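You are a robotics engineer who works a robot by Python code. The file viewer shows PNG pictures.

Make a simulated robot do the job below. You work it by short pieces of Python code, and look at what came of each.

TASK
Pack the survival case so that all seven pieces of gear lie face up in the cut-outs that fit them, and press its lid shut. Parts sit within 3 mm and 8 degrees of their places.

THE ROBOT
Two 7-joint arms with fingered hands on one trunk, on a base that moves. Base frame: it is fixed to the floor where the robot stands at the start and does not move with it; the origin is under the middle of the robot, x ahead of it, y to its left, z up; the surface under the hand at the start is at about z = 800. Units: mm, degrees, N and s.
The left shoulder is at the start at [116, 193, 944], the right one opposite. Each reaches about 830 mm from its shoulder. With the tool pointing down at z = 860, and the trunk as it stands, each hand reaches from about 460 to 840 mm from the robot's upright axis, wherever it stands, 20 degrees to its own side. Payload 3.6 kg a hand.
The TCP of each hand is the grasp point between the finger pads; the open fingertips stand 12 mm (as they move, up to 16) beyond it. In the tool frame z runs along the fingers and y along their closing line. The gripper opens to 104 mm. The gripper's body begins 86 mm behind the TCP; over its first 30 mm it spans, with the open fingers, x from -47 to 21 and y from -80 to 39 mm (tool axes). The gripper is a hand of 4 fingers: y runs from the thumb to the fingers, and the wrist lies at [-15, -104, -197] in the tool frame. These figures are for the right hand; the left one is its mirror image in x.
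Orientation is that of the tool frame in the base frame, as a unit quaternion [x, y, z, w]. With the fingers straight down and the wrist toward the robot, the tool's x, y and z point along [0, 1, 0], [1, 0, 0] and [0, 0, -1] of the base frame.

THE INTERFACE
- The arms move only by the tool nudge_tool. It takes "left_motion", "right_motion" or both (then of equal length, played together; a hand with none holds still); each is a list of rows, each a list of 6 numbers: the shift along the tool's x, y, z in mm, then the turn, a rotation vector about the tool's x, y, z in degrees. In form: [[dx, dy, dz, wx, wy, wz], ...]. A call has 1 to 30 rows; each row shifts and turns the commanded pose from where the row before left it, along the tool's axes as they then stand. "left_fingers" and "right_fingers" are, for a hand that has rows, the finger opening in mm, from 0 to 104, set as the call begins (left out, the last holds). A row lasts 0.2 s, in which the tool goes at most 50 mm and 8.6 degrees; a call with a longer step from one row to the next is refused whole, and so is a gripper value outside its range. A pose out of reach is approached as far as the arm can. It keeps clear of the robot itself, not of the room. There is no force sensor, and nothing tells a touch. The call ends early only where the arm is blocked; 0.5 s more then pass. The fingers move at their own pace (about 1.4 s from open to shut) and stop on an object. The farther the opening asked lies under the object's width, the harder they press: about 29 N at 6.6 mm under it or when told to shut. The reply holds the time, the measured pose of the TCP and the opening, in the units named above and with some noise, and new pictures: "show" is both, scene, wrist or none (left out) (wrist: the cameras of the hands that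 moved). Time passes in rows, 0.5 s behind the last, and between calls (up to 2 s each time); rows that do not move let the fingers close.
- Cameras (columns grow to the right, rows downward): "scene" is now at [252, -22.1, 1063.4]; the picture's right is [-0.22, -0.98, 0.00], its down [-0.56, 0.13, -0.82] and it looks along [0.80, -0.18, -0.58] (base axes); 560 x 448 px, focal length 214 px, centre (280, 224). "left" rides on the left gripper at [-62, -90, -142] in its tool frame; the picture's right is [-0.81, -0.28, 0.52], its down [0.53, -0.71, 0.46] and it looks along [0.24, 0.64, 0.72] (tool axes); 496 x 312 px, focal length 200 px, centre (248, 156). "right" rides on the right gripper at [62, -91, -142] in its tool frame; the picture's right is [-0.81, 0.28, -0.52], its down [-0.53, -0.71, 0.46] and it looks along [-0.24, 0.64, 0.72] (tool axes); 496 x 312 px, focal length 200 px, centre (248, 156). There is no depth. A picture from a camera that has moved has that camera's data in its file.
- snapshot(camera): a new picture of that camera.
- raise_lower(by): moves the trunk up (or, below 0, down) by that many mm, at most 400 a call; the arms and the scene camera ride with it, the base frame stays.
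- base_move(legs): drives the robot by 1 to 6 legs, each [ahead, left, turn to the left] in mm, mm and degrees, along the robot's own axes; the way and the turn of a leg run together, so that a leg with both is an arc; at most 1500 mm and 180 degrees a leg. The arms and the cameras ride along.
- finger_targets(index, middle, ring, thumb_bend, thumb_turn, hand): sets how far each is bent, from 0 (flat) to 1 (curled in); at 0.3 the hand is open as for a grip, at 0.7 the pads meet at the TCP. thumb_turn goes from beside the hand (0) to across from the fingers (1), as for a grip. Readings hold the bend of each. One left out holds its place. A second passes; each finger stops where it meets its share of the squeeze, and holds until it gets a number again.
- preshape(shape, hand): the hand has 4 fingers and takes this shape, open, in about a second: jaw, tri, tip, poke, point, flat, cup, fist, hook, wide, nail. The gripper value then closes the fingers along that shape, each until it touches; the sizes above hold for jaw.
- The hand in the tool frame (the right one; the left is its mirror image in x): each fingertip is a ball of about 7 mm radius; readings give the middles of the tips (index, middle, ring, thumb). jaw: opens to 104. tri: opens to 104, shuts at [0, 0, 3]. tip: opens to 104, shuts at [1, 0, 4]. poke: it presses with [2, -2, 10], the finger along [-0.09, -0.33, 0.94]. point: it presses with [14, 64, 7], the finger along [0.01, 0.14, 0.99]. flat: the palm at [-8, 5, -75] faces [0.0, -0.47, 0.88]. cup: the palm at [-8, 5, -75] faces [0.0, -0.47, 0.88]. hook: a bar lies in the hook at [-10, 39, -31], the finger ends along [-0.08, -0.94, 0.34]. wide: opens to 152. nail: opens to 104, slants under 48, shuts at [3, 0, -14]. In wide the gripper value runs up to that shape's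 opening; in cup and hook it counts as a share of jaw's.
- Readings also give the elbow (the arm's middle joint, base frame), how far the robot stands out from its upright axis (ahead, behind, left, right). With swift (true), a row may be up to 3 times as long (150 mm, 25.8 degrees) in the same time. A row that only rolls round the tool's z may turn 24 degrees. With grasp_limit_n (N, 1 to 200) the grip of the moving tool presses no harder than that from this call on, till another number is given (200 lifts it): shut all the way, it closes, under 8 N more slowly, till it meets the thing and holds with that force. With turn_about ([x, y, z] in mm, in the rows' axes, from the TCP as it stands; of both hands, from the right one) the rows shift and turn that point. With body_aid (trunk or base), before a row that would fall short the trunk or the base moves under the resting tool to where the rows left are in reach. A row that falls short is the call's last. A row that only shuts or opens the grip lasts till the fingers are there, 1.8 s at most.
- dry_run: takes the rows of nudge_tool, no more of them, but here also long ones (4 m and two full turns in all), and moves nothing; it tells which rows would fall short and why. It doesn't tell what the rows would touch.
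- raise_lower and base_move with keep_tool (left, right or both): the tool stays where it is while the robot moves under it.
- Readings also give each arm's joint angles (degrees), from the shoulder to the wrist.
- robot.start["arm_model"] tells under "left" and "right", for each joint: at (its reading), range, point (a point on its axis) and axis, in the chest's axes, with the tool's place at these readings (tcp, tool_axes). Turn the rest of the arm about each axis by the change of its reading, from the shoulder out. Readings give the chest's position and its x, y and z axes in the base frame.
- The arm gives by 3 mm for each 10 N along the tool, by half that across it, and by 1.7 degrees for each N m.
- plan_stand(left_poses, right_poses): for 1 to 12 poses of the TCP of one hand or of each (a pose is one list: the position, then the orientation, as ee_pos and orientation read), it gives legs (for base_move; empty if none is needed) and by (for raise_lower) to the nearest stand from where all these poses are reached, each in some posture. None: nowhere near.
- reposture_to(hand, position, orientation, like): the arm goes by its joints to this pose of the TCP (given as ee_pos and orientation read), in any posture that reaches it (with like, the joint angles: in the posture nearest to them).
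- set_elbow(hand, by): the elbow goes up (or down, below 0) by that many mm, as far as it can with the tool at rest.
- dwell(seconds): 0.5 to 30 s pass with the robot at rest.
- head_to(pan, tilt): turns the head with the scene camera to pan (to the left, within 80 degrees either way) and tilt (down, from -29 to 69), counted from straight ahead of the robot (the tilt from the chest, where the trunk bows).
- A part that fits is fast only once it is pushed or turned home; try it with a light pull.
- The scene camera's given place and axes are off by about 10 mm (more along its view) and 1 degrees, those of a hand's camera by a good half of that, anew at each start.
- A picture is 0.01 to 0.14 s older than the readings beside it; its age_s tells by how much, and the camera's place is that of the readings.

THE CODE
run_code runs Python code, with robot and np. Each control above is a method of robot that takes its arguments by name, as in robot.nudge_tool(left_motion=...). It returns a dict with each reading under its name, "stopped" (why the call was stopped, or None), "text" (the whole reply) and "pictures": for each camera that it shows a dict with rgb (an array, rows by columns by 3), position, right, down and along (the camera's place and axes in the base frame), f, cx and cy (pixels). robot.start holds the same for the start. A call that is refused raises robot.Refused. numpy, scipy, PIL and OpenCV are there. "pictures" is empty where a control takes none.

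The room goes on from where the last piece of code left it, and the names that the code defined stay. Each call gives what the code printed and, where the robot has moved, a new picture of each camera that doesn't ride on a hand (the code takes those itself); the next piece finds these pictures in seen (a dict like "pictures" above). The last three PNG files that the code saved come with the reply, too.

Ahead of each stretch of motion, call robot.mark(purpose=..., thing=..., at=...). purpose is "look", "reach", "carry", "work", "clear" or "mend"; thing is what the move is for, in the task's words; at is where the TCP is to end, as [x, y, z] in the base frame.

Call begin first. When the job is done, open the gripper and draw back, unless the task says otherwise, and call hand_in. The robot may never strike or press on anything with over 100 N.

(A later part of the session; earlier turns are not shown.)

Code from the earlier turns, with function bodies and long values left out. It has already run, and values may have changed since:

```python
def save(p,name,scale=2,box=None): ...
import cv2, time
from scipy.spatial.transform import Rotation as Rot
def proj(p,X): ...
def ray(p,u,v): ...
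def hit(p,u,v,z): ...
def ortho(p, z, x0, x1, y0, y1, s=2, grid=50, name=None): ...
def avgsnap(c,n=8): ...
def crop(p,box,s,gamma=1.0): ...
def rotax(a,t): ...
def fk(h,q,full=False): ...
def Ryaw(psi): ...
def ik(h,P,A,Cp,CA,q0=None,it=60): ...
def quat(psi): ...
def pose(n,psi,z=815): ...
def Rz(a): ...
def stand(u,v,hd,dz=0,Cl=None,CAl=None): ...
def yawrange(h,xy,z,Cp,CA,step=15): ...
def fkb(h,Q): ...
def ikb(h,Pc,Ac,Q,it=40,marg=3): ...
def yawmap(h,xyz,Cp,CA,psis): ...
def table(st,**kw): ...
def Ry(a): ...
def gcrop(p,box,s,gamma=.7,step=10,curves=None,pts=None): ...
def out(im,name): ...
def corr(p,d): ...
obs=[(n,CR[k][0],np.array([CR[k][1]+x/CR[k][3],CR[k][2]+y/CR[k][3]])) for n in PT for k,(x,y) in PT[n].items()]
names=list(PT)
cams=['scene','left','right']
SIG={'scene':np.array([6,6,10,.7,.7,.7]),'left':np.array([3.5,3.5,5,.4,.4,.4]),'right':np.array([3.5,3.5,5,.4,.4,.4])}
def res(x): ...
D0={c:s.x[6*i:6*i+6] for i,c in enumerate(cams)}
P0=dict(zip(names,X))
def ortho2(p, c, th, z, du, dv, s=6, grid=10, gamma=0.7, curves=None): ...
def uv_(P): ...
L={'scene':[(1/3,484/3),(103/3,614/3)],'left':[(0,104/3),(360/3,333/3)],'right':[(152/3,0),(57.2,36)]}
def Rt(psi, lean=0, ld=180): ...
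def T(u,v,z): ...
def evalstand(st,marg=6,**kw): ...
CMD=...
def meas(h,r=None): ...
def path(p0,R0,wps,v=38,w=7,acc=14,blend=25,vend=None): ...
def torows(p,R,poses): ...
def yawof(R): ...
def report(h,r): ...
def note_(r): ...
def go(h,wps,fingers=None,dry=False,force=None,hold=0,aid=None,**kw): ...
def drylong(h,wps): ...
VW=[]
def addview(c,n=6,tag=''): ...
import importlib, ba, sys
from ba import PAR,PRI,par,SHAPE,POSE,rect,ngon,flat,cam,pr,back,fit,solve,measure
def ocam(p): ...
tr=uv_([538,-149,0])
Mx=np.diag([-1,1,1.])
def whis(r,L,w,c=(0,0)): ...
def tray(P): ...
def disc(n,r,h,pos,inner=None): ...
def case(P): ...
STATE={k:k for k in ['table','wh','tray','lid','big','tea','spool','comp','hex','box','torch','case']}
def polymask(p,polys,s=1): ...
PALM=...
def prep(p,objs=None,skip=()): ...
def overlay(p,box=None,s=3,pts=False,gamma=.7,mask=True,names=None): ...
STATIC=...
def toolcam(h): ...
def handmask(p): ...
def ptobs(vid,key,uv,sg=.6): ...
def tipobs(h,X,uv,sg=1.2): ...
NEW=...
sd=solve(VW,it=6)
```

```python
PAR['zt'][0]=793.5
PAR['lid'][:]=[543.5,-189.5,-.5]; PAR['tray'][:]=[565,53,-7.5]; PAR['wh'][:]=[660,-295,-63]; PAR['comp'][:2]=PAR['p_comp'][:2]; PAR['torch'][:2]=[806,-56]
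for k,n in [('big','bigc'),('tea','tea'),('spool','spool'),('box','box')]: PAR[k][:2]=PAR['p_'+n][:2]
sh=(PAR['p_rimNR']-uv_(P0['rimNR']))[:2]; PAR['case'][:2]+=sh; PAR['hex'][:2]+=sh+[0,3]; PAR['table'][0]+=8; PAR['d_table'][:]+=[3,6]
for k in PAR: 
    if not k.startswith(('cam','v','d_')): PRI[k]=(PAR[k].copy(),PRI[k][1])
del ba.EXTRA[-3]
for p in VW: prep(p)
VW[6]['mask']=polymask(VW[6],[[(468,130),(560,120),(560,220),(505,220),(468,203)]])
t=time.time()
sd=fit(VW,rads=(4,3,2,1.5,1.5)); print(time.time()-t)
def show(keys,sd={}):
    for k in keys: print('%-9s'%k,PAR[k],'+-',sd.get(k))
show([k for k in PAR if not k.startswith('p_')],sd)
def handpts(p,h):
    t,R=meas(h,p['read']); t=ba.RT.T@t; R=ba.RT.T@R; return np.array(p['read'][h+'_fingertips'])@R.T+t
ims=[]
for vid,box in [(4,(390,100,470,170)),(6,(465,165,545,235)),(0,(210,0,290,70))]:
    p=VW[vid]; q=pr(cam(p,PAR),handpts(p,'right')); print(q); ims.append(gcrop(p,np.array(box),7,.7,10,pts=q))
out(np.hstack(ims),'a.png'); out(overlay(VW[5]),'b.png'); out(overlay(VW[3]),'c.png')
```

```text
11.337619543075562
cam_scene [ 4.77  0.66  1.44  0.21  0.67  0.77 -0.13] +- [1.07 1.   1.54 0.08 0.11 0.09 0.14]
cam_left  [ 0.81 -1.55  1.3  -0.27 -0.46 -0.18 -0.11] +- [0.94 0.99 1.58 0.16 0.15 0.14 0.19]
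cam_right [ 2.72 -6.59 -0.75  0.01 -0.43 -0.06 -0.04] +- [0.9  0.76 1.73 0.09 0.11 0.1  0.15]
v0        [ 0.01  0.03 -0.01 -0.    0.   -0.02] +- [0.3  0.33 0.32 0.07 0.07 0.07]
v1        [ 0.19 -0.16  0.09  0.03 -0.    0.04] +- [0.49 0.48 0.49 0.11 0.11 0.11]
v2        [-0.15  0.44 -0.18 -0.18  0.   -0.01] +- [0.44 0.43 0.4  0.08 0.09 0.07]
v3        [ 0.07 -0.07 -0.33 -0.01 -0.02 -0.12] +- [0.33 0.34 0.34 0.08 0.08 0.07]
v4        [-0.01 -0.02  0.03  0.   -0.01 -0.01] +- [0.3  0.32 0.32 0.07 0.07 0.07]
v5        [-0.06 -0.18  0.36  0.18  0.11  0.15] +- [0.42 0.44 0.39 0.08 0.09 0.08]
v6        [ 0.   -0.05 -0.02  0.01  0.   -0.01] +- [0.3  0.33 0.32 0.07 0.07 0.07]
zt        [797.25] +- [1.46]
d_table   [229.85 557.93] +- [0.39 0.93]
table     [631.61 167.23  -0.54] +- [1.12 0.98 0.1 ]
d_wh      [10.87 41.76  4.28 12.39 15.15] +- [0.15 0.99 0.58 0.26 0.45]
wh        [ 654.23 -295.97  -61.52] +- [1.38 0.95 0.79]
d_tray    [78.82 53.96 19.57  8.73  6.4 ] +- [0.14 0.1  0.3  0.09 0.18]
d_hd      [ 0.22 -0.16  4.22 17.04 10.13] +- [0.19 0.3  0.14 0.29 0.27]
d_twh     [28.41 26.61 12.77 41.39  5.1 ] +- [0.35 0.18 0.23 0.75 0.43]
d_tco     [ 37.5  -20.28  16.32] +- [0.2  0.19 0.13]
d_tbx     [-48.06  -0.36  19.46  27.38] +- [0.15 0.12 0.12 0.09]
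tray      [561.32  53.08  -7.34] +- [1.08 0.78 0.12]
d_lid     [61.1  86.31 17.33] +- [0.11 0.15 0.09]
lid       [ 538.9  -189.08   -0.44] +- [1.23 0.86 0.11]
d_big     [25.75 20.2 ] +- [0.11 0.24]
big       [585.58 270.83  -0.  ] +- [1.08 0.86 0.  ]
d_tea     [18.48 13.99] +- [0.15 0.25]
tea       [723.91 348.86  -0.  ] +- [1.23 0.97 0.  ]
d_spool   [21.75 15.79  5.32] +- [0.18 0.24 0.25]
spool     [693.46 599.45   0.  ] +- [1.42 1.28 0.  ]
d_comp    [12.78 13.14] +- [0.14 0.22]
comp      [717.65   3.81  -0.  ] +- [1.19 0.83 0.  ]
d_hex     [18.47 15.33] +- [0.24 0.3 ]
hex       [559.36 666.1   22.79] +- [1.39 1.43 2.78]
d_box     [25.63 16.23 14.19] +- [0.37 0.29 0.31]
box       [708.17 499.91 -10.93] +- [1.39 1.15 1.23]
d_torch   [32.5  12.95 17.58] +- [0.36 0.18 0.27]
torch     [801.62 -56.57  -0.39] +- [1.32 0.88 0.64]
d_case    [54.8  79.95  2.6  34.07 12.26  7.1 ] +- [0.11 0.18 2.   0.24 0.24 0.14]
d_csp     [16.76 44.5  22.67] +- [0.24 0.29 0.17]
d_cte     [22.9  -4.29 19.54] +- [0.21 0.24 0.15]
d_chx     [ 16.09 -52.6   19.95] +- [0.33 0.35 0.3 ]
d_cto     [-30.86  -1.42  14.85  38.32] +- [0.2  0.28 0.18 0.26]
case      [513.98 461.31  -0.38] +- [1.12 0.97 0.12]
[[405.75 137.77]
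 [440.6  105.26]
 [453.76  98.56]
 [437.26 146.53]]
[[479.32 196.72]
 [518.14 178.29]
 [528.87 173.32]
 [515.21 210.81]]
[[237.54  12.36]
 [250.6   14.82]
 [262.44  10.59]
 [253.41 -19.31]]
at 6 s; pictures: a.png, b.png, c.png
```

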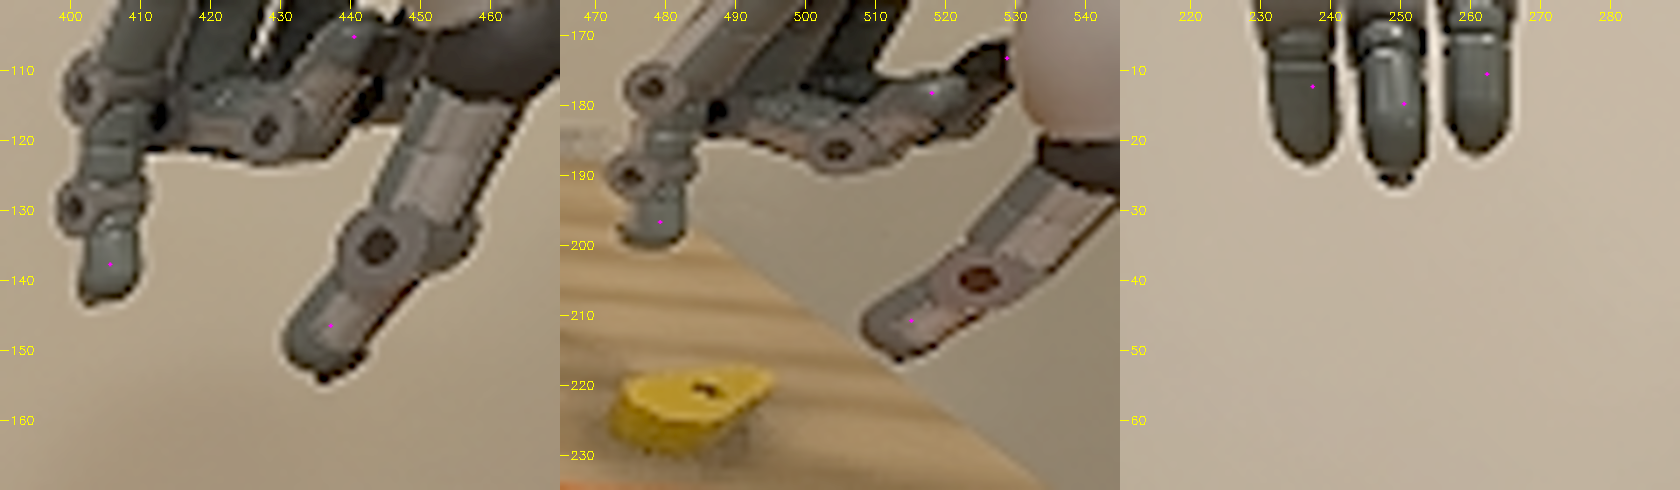

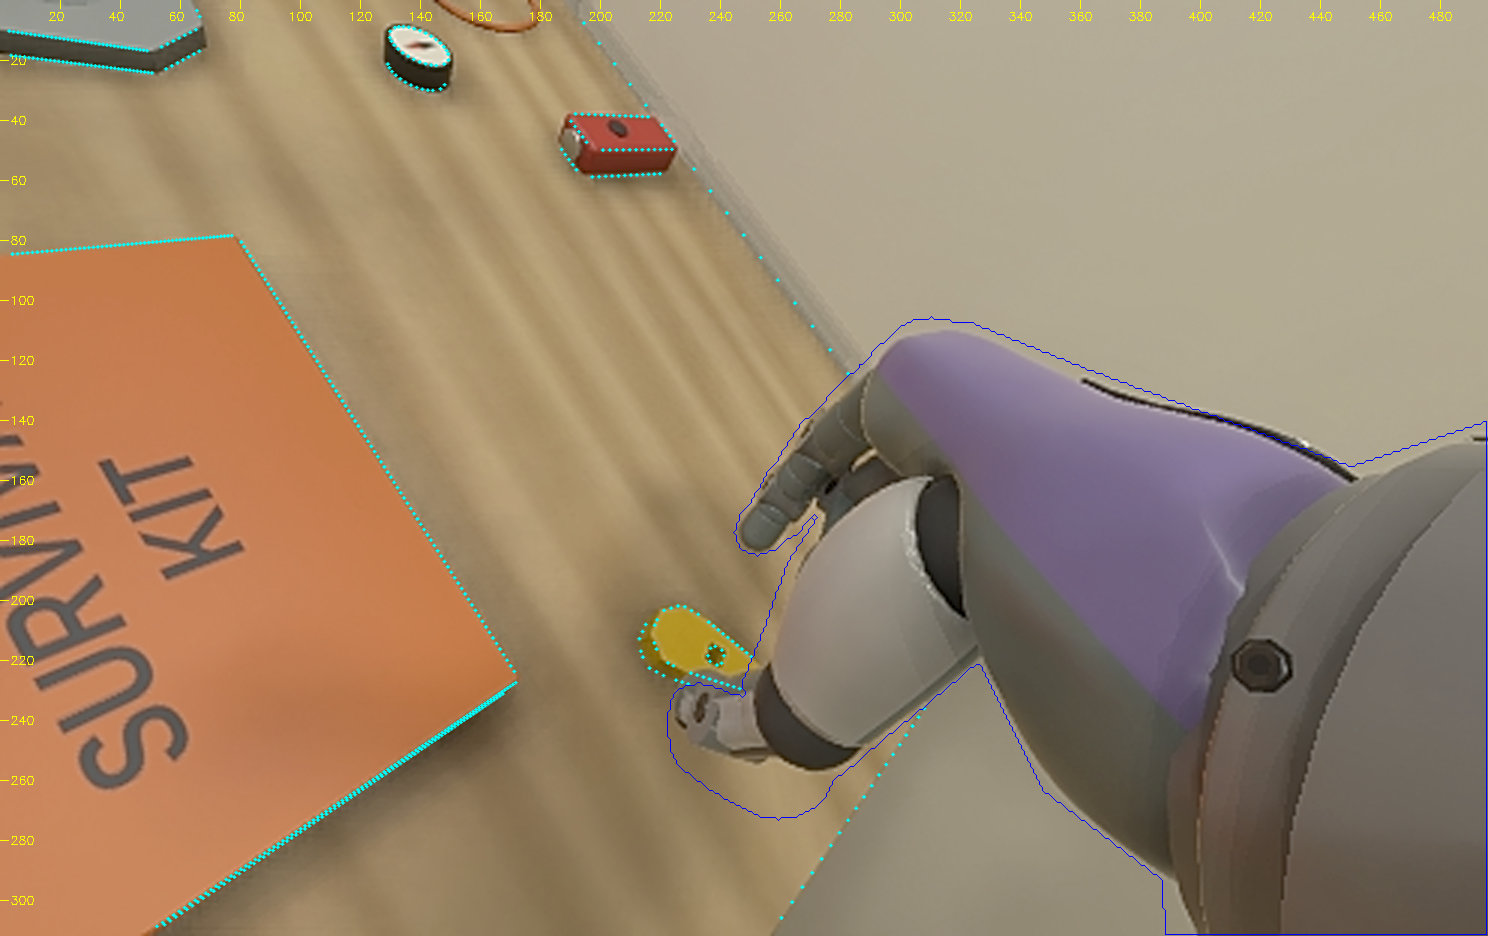

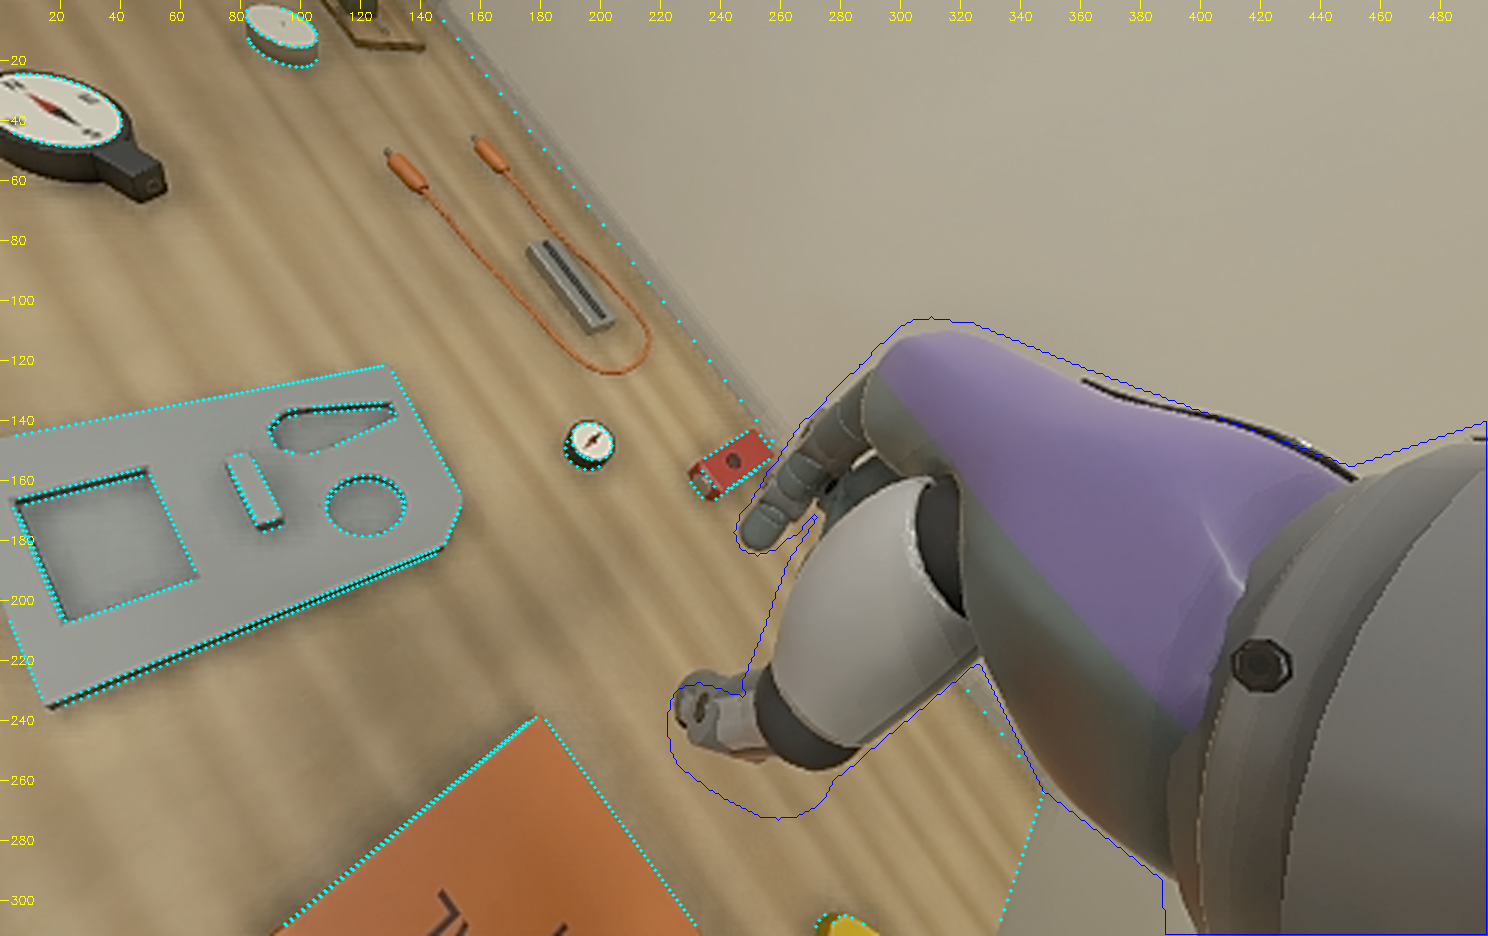

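```python
def sphere(c,X,r=7):
    d=X-c[0]; L=np.linalg.norm(d); d=d/L; a=np.cross(d,[0,0,1.]);a/=np.linalg.norm(a);b=np.cross(d,a); t=np.linspace(0,2*np.pi,40)[:,None]
    return pr(c,X+r*(np.cos(t)*a+np.sin(t)*b))
def tipview(vid,h,box,s):
    p=VW[vid]; c=cam(p,PAR)
    if p['cam']==h: c=toolcam(h); X=np.array(p['read'][h+'_fingertips'])
    else: X=handpts(p,h)
    return gcrop(p,np.array(box),s,.7,10,curves=[sphere(c,x) for x in X])
out(np.vstack([np.hstack([tipview(4,'right',(395,115,455,160),9),tipview(6,'right',(468,180,528,225),9),tipview(0,'right',(220,0,280,45),9)]),
 np.hstack([tipview(5,'right',(225,150,285,195),9),tipview(2,'right',(235,130,295,175),9),tipview(2,'right',(190,255,250,300),9)]),
 np.hstack([tipview(1,'left',(200,125,260,170),9),tipview(1,'left',(240,245,300,290),9),tipview(5,'right',(205,215,265,260),9)])]),'a.png')
A_=[];b_=[]
for i,(c,pp) in enumerate(L.items()):
    cm=cam(VW[i],PAR)
    for uv in pp:
        d=cm[1]@np.r_[(np.array(uv)-cm[3])/cm[2],1]; n=np.array([-d[1],d[0]]); n/=np.linalg.norm(n); A_.append(n); b_.append(n@cm[0][:2])
x=np.linalg.lstsq(np.array(A_),np.array(b_),rcond=None)[0]; print(x,np.array(A_)@x-b_, 'corner behind the table edge by',((x-PAR['table'][:2])@Rz(PAR['table'][2])[:2,:2])[0]-PAR['d_table'][0])
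```

```text
[ 875.19 1162.44] [-2.17 -0.25  2.4  -1.02  1.84 -0.79] corner behind the table edge by 4.3376715595604765
at 6 s; pictures: a.png
```

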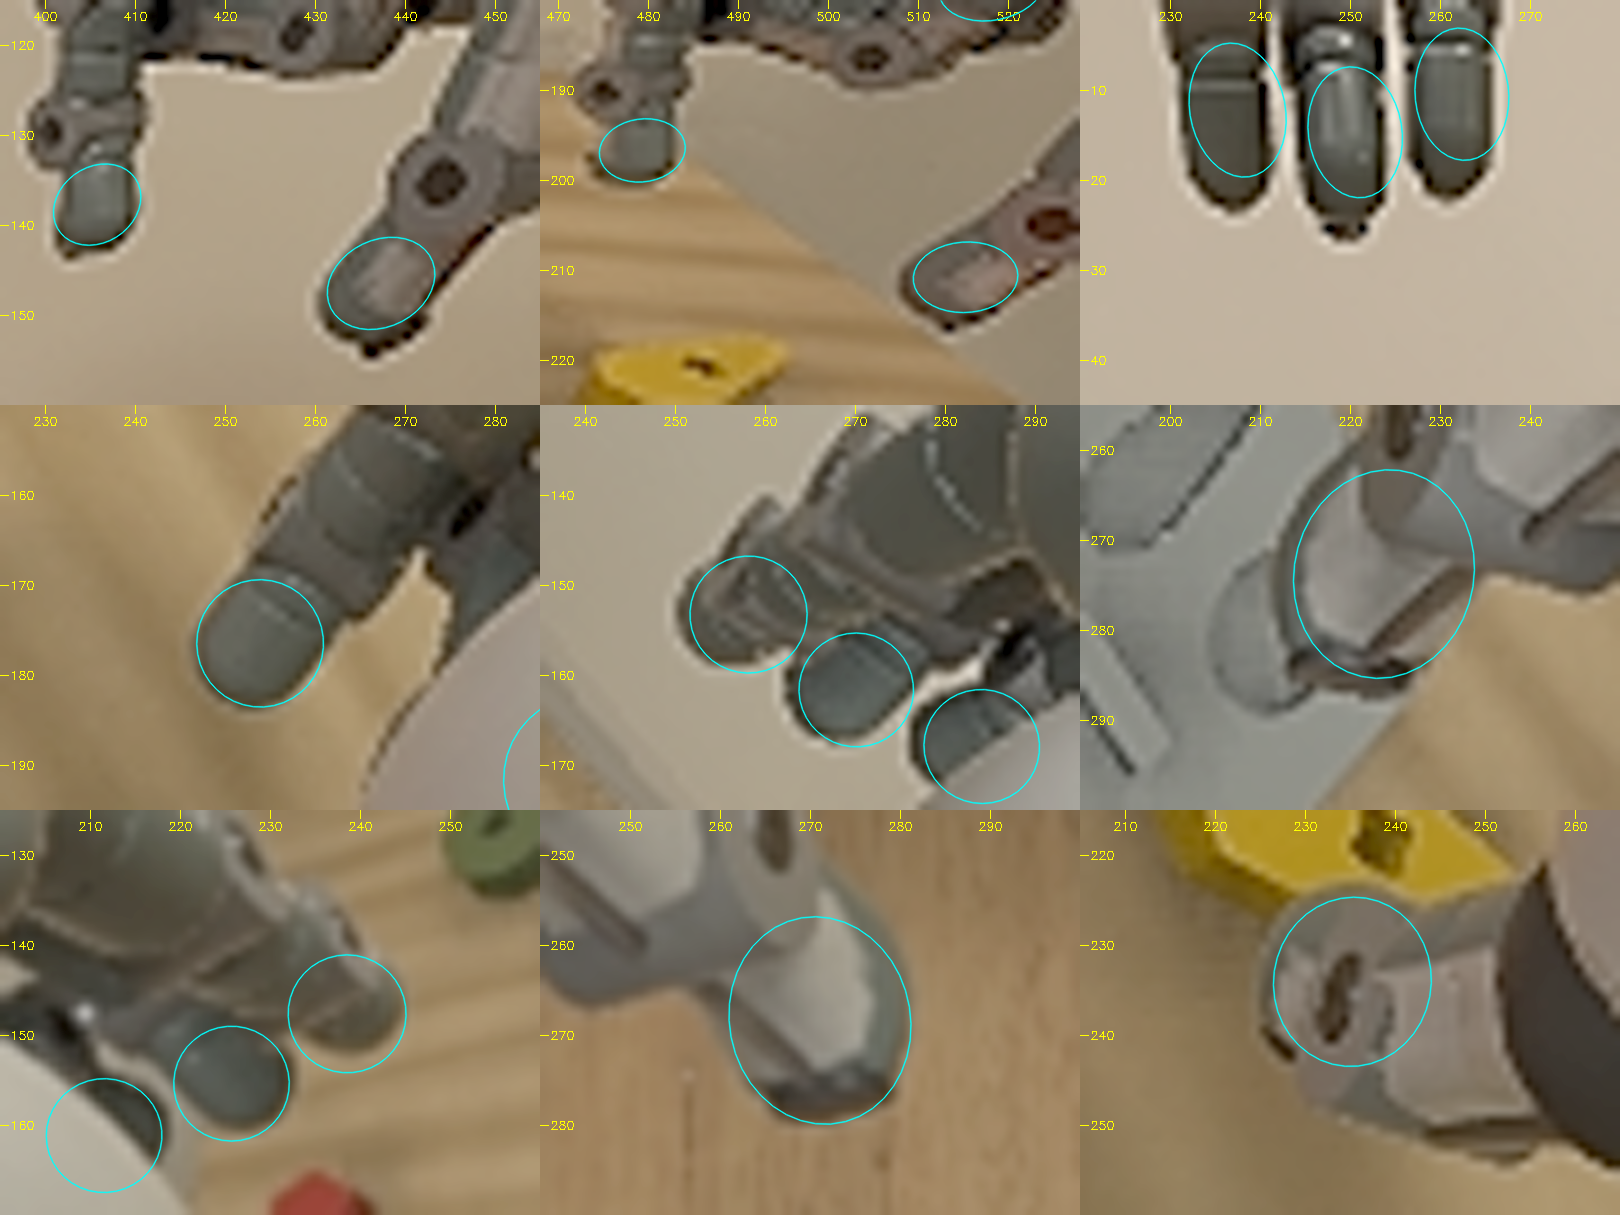

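```python
del ba.EXTRA[-4:]
for X,uv in [([1.0,29.1,3.8],(252.9,177)),([5.4,57.7,2.6],(256.3,153.3)),([-11.9,58.8,4.2],(268.6,161.5)),([-28.2,58.3,-.4],(282.3,167)),([.2,-59.1,1.2],(222.8,274.5))]: tipobs('right',X,uv,1.)
for X,uv in [([-6.1,57.5,3.4],(238.3,145.8)),([11.3,59,3.7],(226.3,154.5)),([28,59.9,-.3],(212.5,160)),([.1,-59.7,2.9],(271.3,267.5))]: tipobs('left',X,uv,1.)
def scenetip(vid,h,i,uv,sg=1.3):
    p=VW[vid]; t,R=meas(h,p['read']); X=ba.RT.T@(t+R@(np.array(p['read'][h+'_fingertips'][i])+[0,0,.7]))
    ba.EXTRA.append(lambda P:(pr(cam(p,P),X)-uv)/sg)
for a in [(4,'right',0,(405.3,138.6)),(4,'right',3,(436.6,147.8)),(6,'right',0,(478.2,196.7)),(6,'right',3,(514,211.4)),(0,'right',0,(236.5,16.3)),(0,'right',1,(249.3,18.5)),(0,'right',2,(261,15))]: scenetip(*a)
_hm=handmask
def handmask(p):
    h=p['cam']; m=np.zeros((312,496),np.uint8)
    if h=='right': cv2.fillPoly(m,[np.round(STATIC).astype(np.int32)],1)
    else: cv2.fillPoly(m,[np.round(np.array([(622,335),(585,292),(500,287),(380,325),(100,392),(0,355),(0,936),(200,936),(260,825),(400,730),(485,600),(620,720),(670,738),(720,715),(738,665),(705,600),(690,545),(660,490),(665,450)])/3.).astype(np.int32)],1)
    c=toolcam(h); tips=np.array(p['read'][h+'_fingertips']); sx=1 if h=='right' else -1
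    def caps(a,b,r1,r2):
        for t in np.linspace(0,1,14):
            X=np.array(a)*(1-t)+np.array(b)*t; z=(X-c[0])@c[1][:,2]; cv2.circle(m,tuple(np.round(pr(c,X)-.5).astype(int)),int((r1*(1-t)+r2*t)*200/z+1.5),1,-1)
    th=tips[3]; k=np.array([2*sx,-44,-46]); j=np.array([3*sx,th[1]*.5-23,-15])
    caps(th,j,8,9.5);caps(j,k,9.5,10)
    for i in range(3):
        t=tips[i]; kx=[10,-12,-34][i]*sx
        mid=np.array([(t[0]+kx)/2,t[1]*.55+20,-38]) if t[2]>-20 else np.array([kx,25,-36])
        caps(t,mid,7,10); caps(mid,[kx,25,-82],10,11)
    return m>0
for p in VW:
    if p['cam']!='scene': p['mask']=handmask(p)
sd=fit(VW,rads=(2,1.5,1.5))
show(['cam_scene','cam_left','cam_right','v3','v5','zt','wh','d_wh','tray','d_tray','d_twh'],sd)
print([np.round(f(PAR),1).tolist() for f in ba.EXTRA[-16:]])
print(ba.toolpose(VW[5],PAR)[0], uv_(CMD['right'][0]), uv_(meas('right')[0]))
out(overlay(VW[5],(190,150,300,270),9),'a.png')
```

```text
cam_scene [ 5.54 -0.35 -0.04  0.21  0.64  0.75 -0.1 ] +- [0.78 0.61 0.79 0.08 0.1  0.08 0.14]
cam_left  [ 0.57 -1.3  -0.01 -0.25 -0.47 -0.24 -0.13] +- [0.68 0.76 1.01 0.16 0.14 0.13 0.18]
cam_right [ 3.83 -6.8  -1.94  0.   -0.45 -0.07 -0.07] +- [0.52 0.49 0.78 0.08 0.1  0.09 0.15]
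v3        [ 0.02 -0.16 -0.27 -0.   -0.02 -0.1 ] +- [0.33 0.32 0.33 0.08 0.08 0.07]
v5        [-0.1  -0.2   0.36  0.18  0.11  0.16] +- [0.4  0.42 0.37 0.08 0.08 0.08]
zt        [798.82] +- [0.67]
wh        [ 654.08 -296.67  -61.52] +- [0.76 0.63 0.81]
d_wh      [10.9  41.81  4.18 12.39 15.1 ] +- [0.16 1.   0.61 0.26 0.45]
tray      [560.99  52.43  -7.31] +- [0.59 0.44 0.1 ]
d_tray    [78.84 53.97 19.55  8.72  6.4 ] +- [0.14 0.09 0.3  0.09 0.18]
d_twh     [28.42 26.61 12.78 41.39  5.1 ] +- [0.35 0.18 0.23 0.75 0.43]
[[-0.1, -0.5], [0.9, 0.2], [0.5, 0.3], [0.6, 1.1], [-0.3, -1.8], [0.6, 1.7], [-0.2, 0.7], [-0.4, 0.9], [-0.2, -0.7], [-0.3, 0.4], [-0.4, 0.2], [0.1, 0.8], [-0.0, 0.3], [0.7, -1.1], [0.8, -0.9], [0.9, -1.5]]
[ 649.91 -296.51  859.86] [ 650. -297.  862.] [ 649.57 -296.4   860.1 ]
at 6 s; pictures: a.png
```

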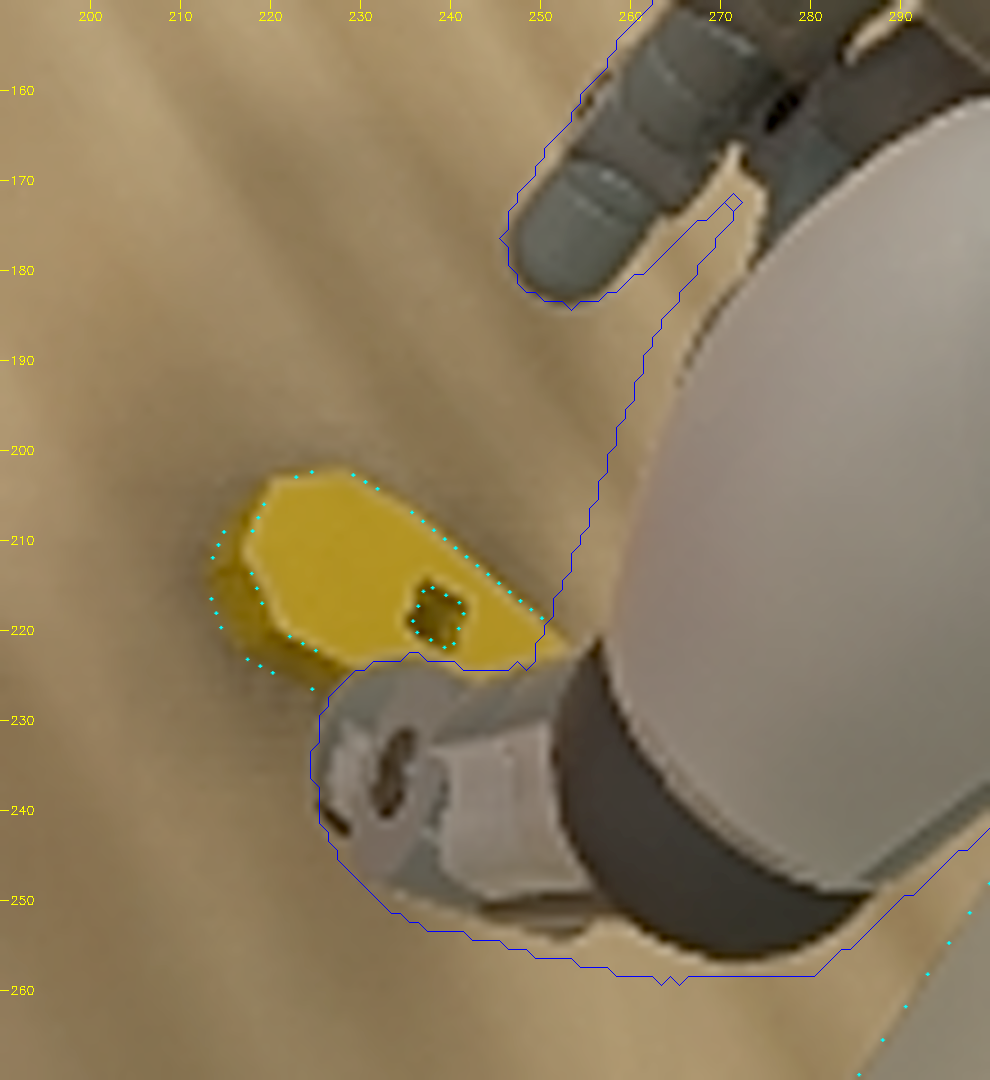

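```python
def Tb(x): return ba.RT@np.asarray(x,float)
def err(h): return uv_(meas(h)[0]-CMD[h][0])
def dirv(a): return np.array([np.cos(np.radians(a)),np.sin(np.radians(a)),0])
def RtT(R): return ba.RT.T@R
w=PAR['wh']; g=np.r_[w[:2],PAR['zt'][0]+9.4]+2.5*dirv(w[2]); R=Rt(w[2]+90-.3)
tcp=g-RtT(R)@np.array([1,-.6,3.5]); print(tcp)
robot.mark(purpose='reach',thing='whistle',at=list(Tb(tcp)))
r=go('right',[(Tb(tcp-np.array([-.2,.5,-2.])),R)],fingers=36,v=20,acc=10,vend=5)
p=addview('right',tag='at whistle'); prep(p); sd=fit(VW,rads=(2,1.5),remeasure=[p])
print(ba.toolpose(p,PAR)[0],r['right_fingertips']); show(['zt','wh','v7'])
out(overlay(p,(190,150,300,270),9),'a.png')
```

```text
[ 656.28 -299.47  811.72]
right t 7.4 uvz [ 656.  -299.5  812.3] yaw 28.2 err [-0.47  0.46 -1.42] [ 0.09 -0.08  0.04] open 33.9 elbow z 953.6 stopped None
[ 656.92 -300.09  811.99] [[-0.1, 25.3, 3.9], [-8.9, -3.5, -46.9], [-24.8, -6.8, -55.0], [0.0, -25.8, 2.9]]
zt        [798.38] +- None
wh        [ 653.95 -297.27  -61.29] +- None
v7        [0.52 0.41 0.78 0.06 0.14 0.09] +- None
at 7 s; pictures: scene, a.png
```

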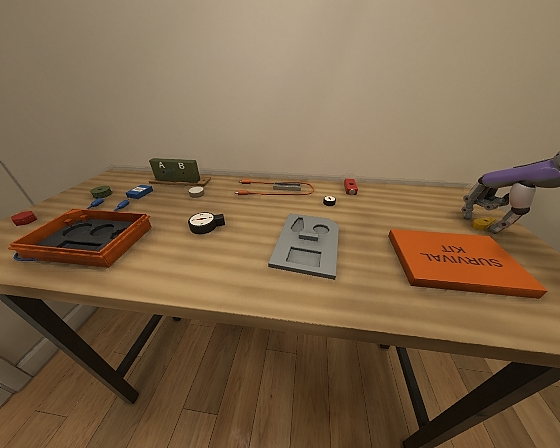

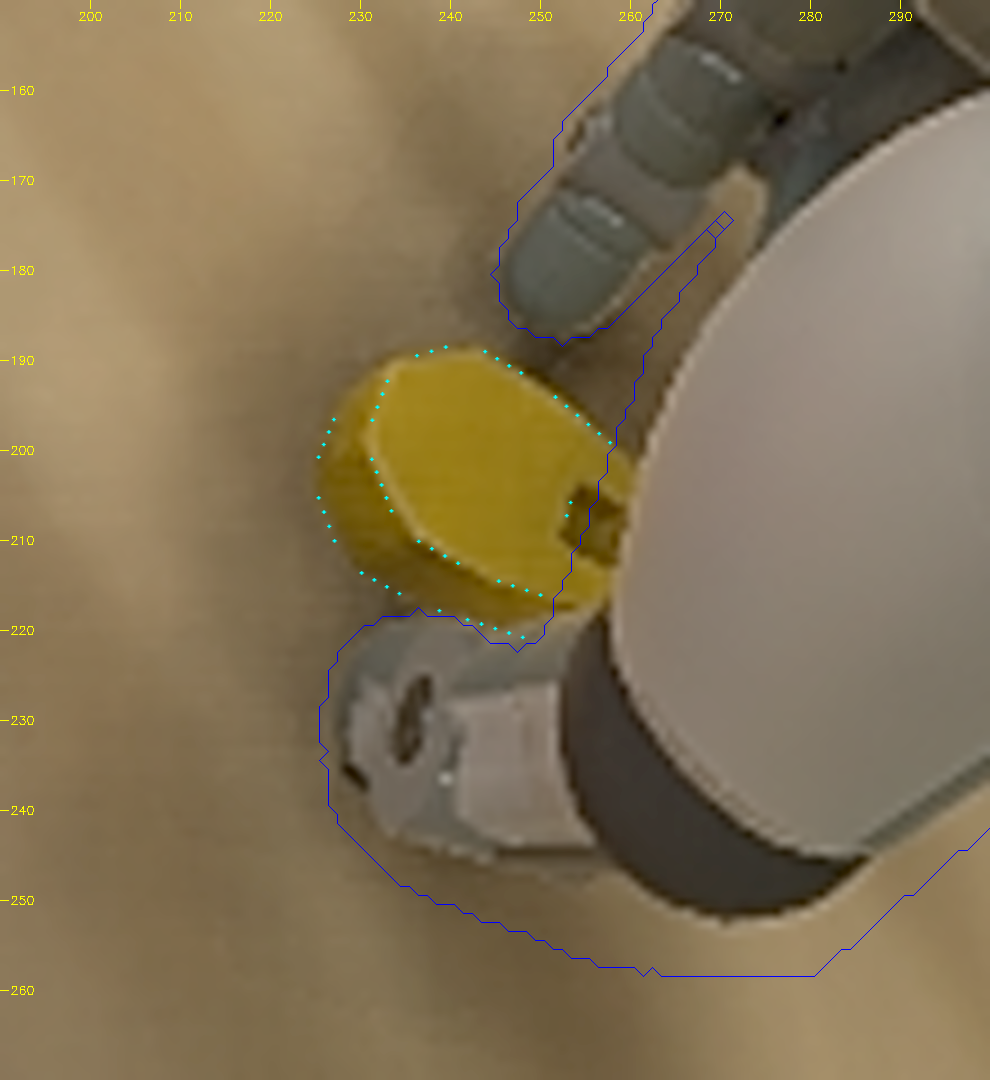

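```python
r=go('right',[(CMD['right'][0]+[0,0,-.5],CMD['right'][1])],fingers=0,force=10,hold=4)
print(r['right_fingertips'])
p=addview('right',tag='whistle gripped'); prep(p)
out(overlay(p,(190,150,300,270),9),'a.png')
```

```text
right t 9.4 uvz [ 655.91 -299.54  812.3 ] yaw 28.2 err [-0.57  0.43 -0.92] [ 0.09 -0.08  0.04] open 16.0 elbow z 953.6 stopped None
[[-0.2, 13.9, 4.1], [-9.0, -2.8, -56.0], [-24.1, -5.9, -64.0], [0.1, -19.0, 3.4]]
at 9 s; pictures: scene, a.png
```

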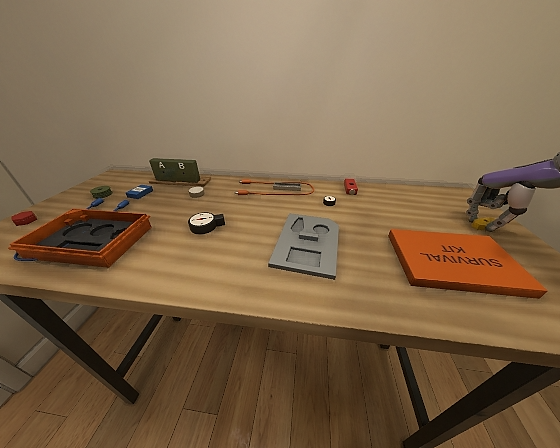

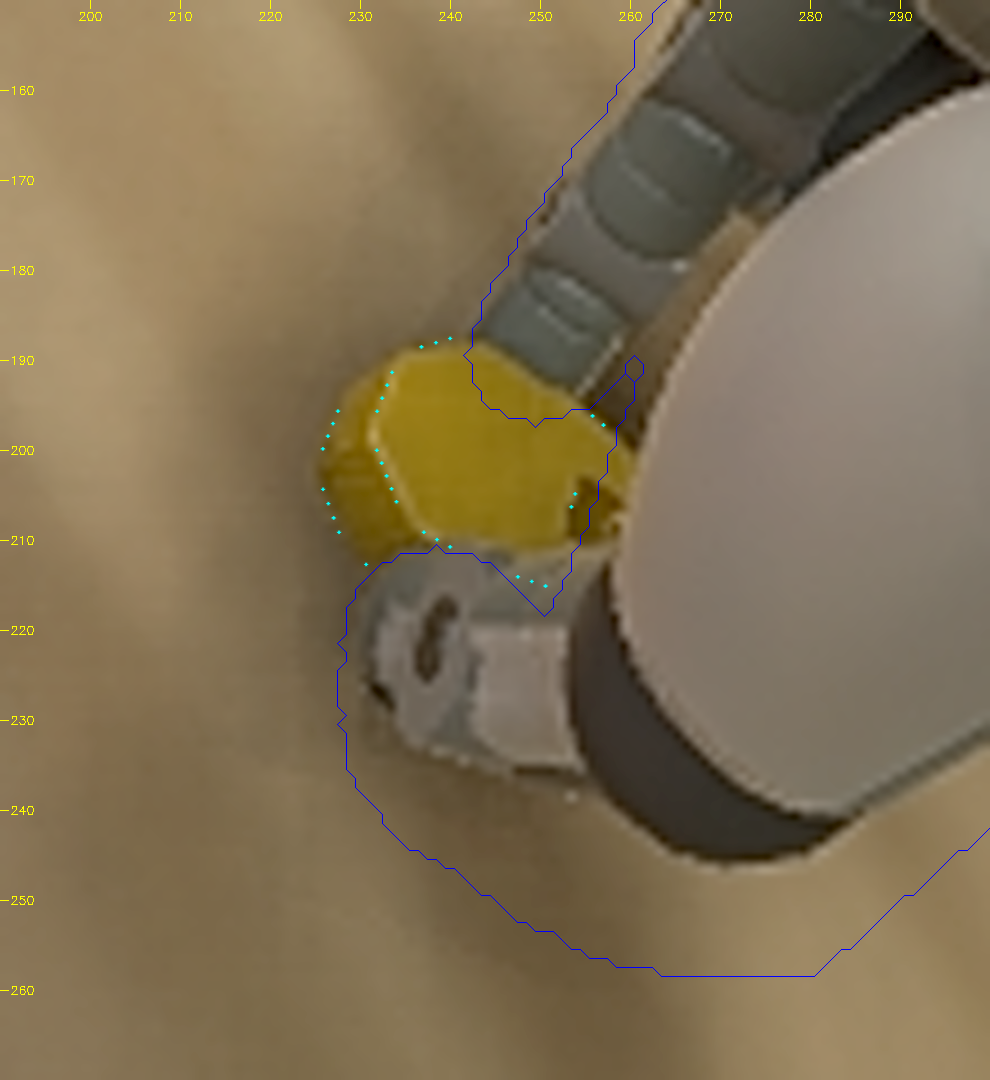

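```python
FL=np.array([[0,1,0],[1,0,0],[0,0,-1.]])
def grab(name,key,h,p,sg=[1.5,1.5,1,3,2,2]):
    """start an in-hand pose from the thing's last pose on the table"""
    t,R=ba.toolpose(p,PAR); to,Ro=POSE[STATE[name]](PAR,p); M=R.T@Ro
    a=np.degrees(np.arctan2(*(FL.T@M)[[1,0],0])); E=Rot.from_matrix(M@(FL@Rz(a)).T).as_rotvec(degrees=True)
    par(key,np.r_[R.T@(to-t),a,E[:2]],sg); ba.HELD[key]=h; ba.held(key); STATE[name]=key; print(key,PAR[key])
def inhand(key):
    x=PAR[key]; return x[:3].copy(), ba.rv([x[4],x[5],0])@FL@Rz(x[3])
def toolfor(key,pos,yaw,level=True):
    """tool pose (table frame) that brings the held thing to pos, yaw"""
    o,M=inhand(key)
    if not level: M=FL@Rz(PAR[key][3])
    R=Rz(yaw)@M.T; return np.asarray(pos)-R@o,R
def B(t,R): return Tb(t),ba.RT@R
def local(key,xy,z=0):
    t,R=POSE[key](PAR,None); return t+R@np.r_[xy[0],xy[1],z]
measure(p,PAR,1.5); sd=fit(VW,rads=(1.5,),remeasure=[p])
grab('wh','wh_h','right',p)
tgt=local('tray',PAR['d_twh'][:2],PAR['d_tray'][3]+16); t,R=toolfor('wh_h',tgt,PAR['tray'][2],False); print(t,yawof(ba.RT@R))
robot.mark(purpose='carry',thing='whistle',at=list(Tb(t-[0,0,18])))
p0,R0=CMD['right']
r=go('right',[(p0+[0,0,55],R0),B(t+[0,0,35],R),B(t+[0,0,1.5],R)],blend=30)
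p=addview('right',tag='whistle over tray'); prep(p); print(r['right_fingertips'])
out(overlay(p),'a.png'); out(overlay(p,(170,140,300,270),8),'b.png')
q=addview('scene'); out(gcrop(q,(240,130,400,290),6),'c.png')
```

```text
wh_h [  3.71  -0.72  13.16 -89.38  -0.01  -0.09]
[596.46  75.48 836.14] 81.98641784681118
right t 12.8 uvz [595.11  77.62 837.1 ] yaw 82.0 err [-1.35  2.14 -0.54] [ 0.11 -0.03  0.05] open 15.7 elbow z 928.9 stopped None
[[-0.2, 13.9, 4.1], [-8.5, -1.9, -58.9], [-24.3, -3.9, -66.0], [0.1, -19.0, 3.4]]
at 13 s; pictures: scene, a.png, b.png, c.png
```

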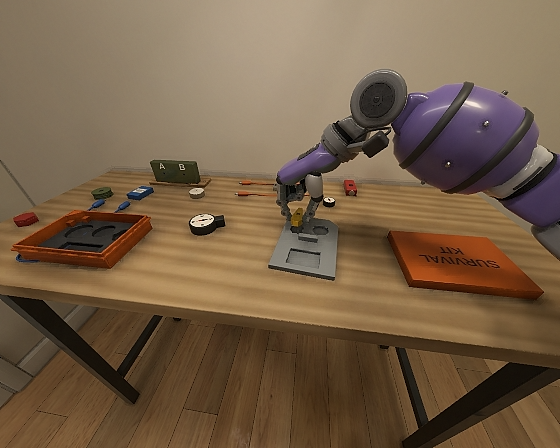

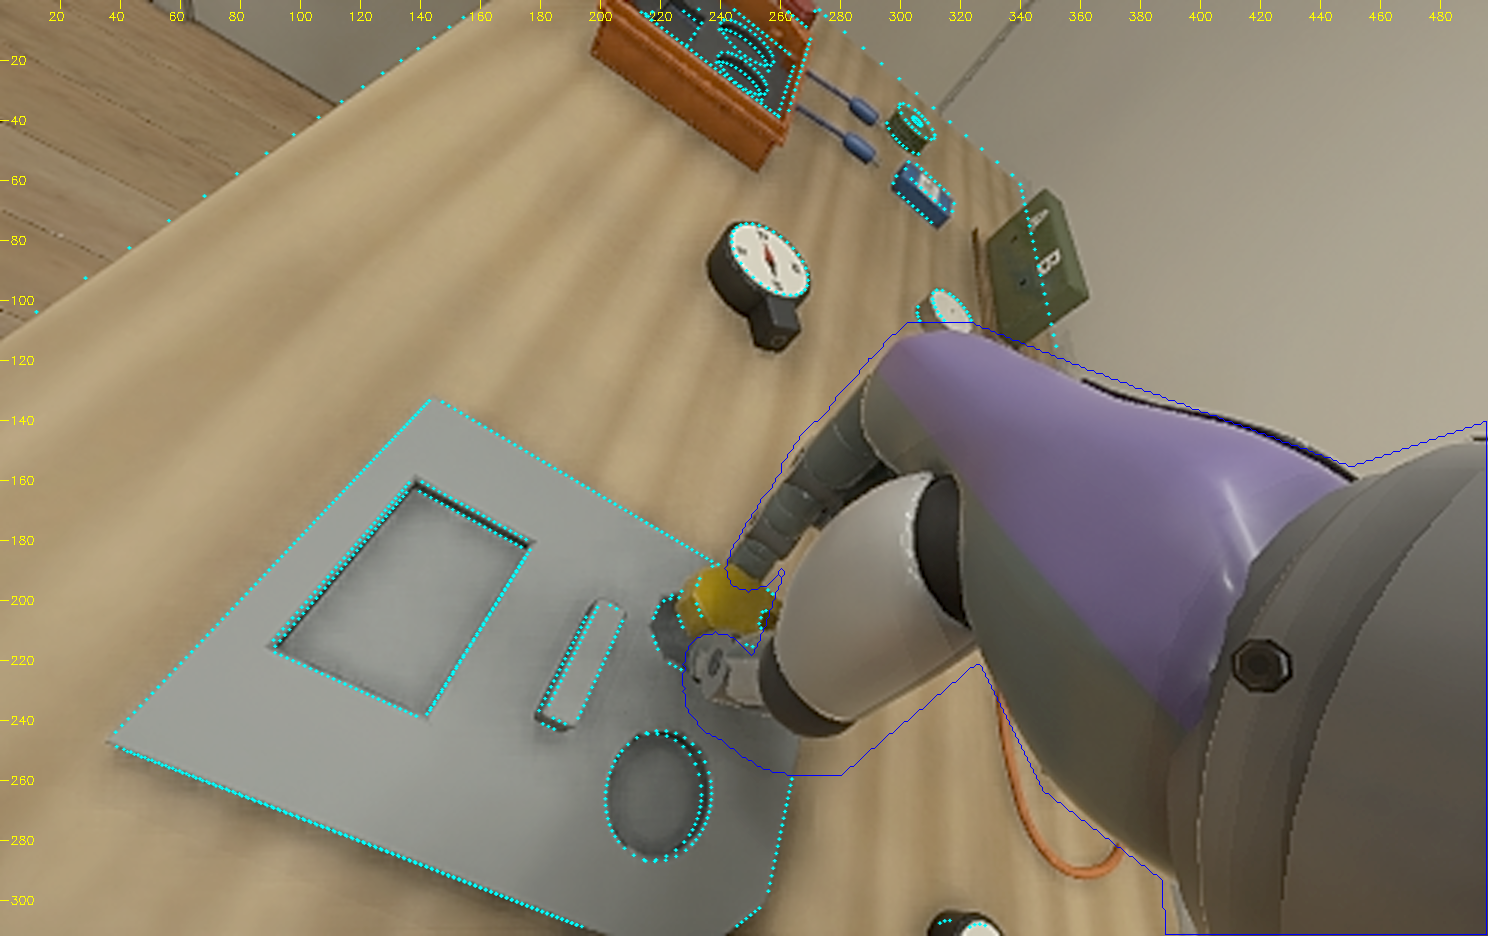

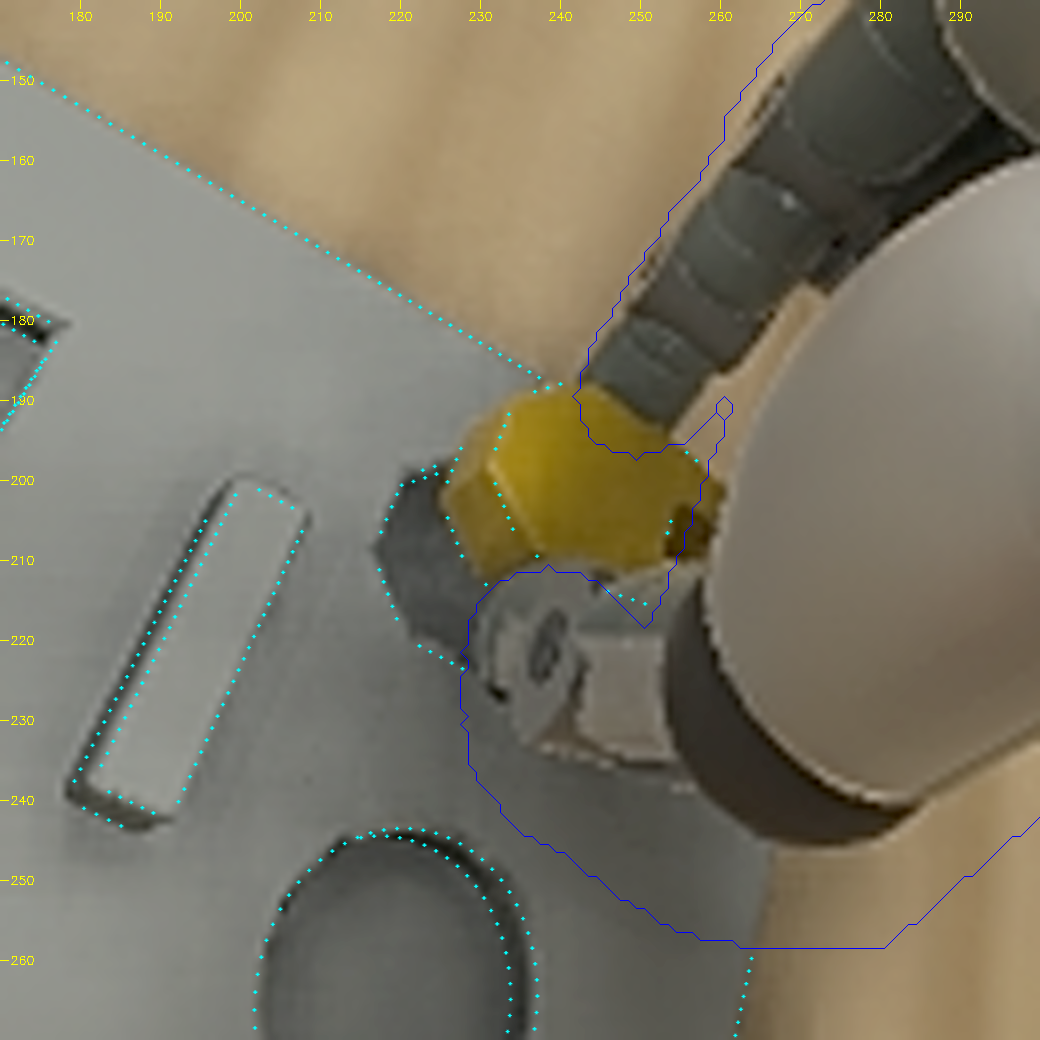

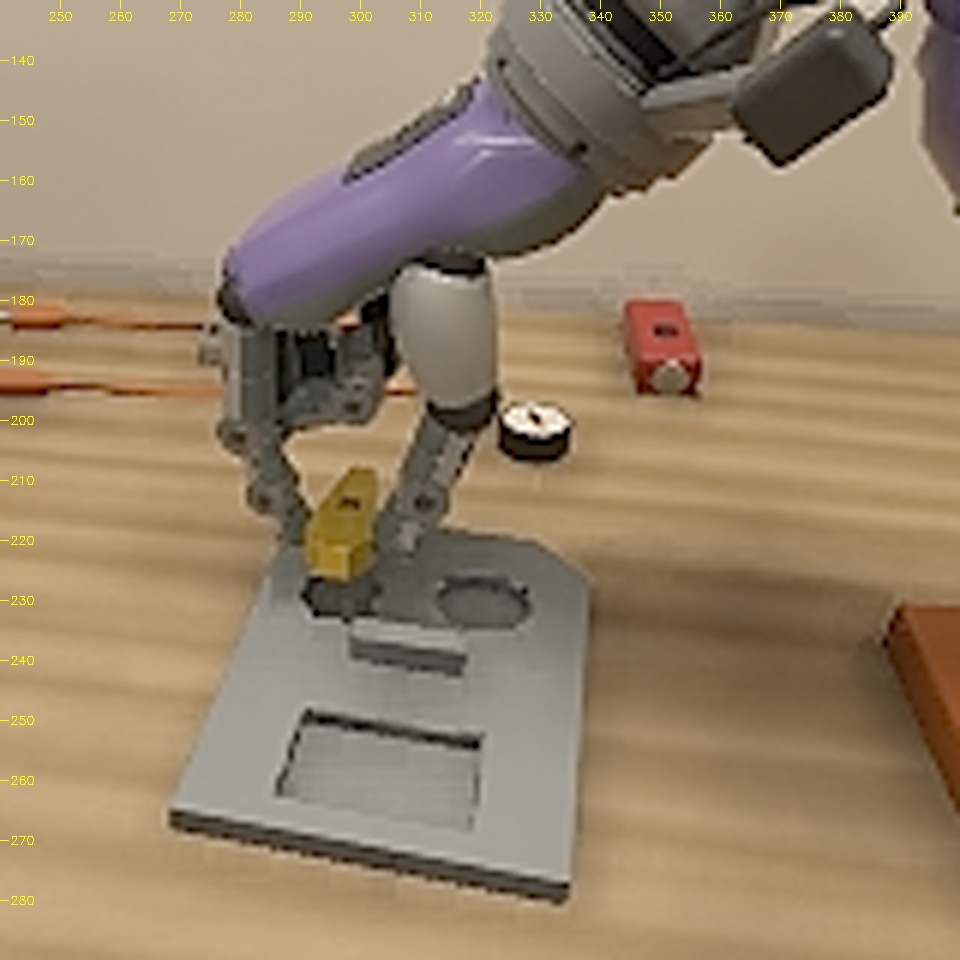

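```python
def unmask(p,test):
    hsv=cv2.cvtColor(p['rgb'],cv2.COLOR_RGB2HSV).astype(float); m=test(hsv[...,0]*2,hsv[...,1]/255,hsv[...,2]/255)
    p['mask']=p['mask']&~(cv2.dilate(m.astype(np.uint8),np.ones((1,1),np.uint8))>0)
par('d_panel',[9,65,62],.01); SHAPE['panel']=lambda P:[(rect(12,70),0,66,'o')]; 
def armmask(q,polys): q['mask']=polymask(q,polys)
prep(q); q['with']={'right':p}; armmask(q,[[(272,165),(330,120),(350,60),(420,60),(560,100),(560,230),(480,200),(395,172),(345,168),(325,178),(323,200),(312,225),(303,225),(304,205),(291,205),(291,223),(274,223)]])
for v in VW: 
    if v['cam']!='scene' and v['id']==p['id']: v['skip']=('case',)
sd=fit(VW,rads=(2,1.5,1.5))
show(['cam_scene','cam_right','v%d'%p['id'],'zt','wh_h','d_wh','tray','d_tray','d_twh','d_tco','d_tbx','d_hd','d_comp','comp','torch','d_torch'],sd)
def rel(key,ref,p,xy=(0,0),z=0):
    t,R=POSE[key](PAR,p); t2,R2=POSE[ref](PAR,p); M=R2.T@R
    print('offset in',ref,'frame',R2.T@(t-t2)-[xy[0],xy[1],z],'yaw %.2f'%np.degrees(np.arctan2(M[1,0],M[0,0])),'tilt',np.degrees(M[:2,2]))
rel('wh_h','tray',p,PAR['d_twh'][:2],PAR['d_tray'][3])
print(ba.toolpose(p,PAR)[0],uv_(meas('right')[0]),uv_(CMD['right'][0]))
out(overlay(p,(170,140,300,270),8),'b.png'); out(overlay(q,(260,170,360,290),8),'c.png')
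```

```text
cam_scene [ 4.72  0.26  0.15  0.24  0.73  0.8  -0.22] +- [0.58 0.53 0.68 0.07 0.08 0.07 0.12]
cam_right [ 3.98 -6.92 -2.68 -0.02 -0.46  0.01 -0.06] +- [0.4  0.4  0.57 0.06 0.07 0.07 0.11]
v9        [ 0.05 -0.18  0.63  0.13  0.08 -0.03] +- [0.36 0.36 0.26 0.06 0.07 0.06]
zt        [798.31] +- [0.54]
wh_h      [  4.01  -0.73  13.06 -90.38   0.79   0.51] +- [0.5  0.56 0.61 1.32 1.42 1.01]
d_wh      [10.89 41.45  4.3  12.28 14.84] +- [0.11 0.94 0.48 0.21 0.23]
tray      [560.87  52.58  -7.38] +- [0.43 0.35 0.08]
d_tray    [79.03 54.06 19.43  8.73  6.02] +- [0.11 0.07 0.21 0.08 0.16]
d_twh     [28.32 26.7  12.58 41.55  5.17] +- [0.29 0.16 0.21 0.69 0.41]
d_tco     [ 37.35 -20.21  16.05] +- [0.12 0.13 0.07]
d_tbx     [-48.28  -0.45  19.35  27.25] +- [0.11 0.09 0.08 0.06]
d_hd      [-0.1  -0.18  4.44 17.35 10.49] +- [0.11 0.17 0.07 0.16 0.21]
d_comp    [12.83 13.02] +- [0.12 0.2 ]
comp      [717.6    3.17  -0.  ] +- [0.57 0.4  0.  ]
torch     [801.64 -57.56  -0.78] +- [0.65 0.44 0.39]
d_torch   [32.49 13.09 17.13] +- [0.25 0.12 0.16]
offset in tray frame [-1.15  1.42 16.44] yaw -0.97 tilt [0.49 0.48]
[595.48  77.07 836.54] [595.11  77.62 837.1 ] [596.46  75.48 837.64]
at 13 s; pictures: b.png, c.png
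```

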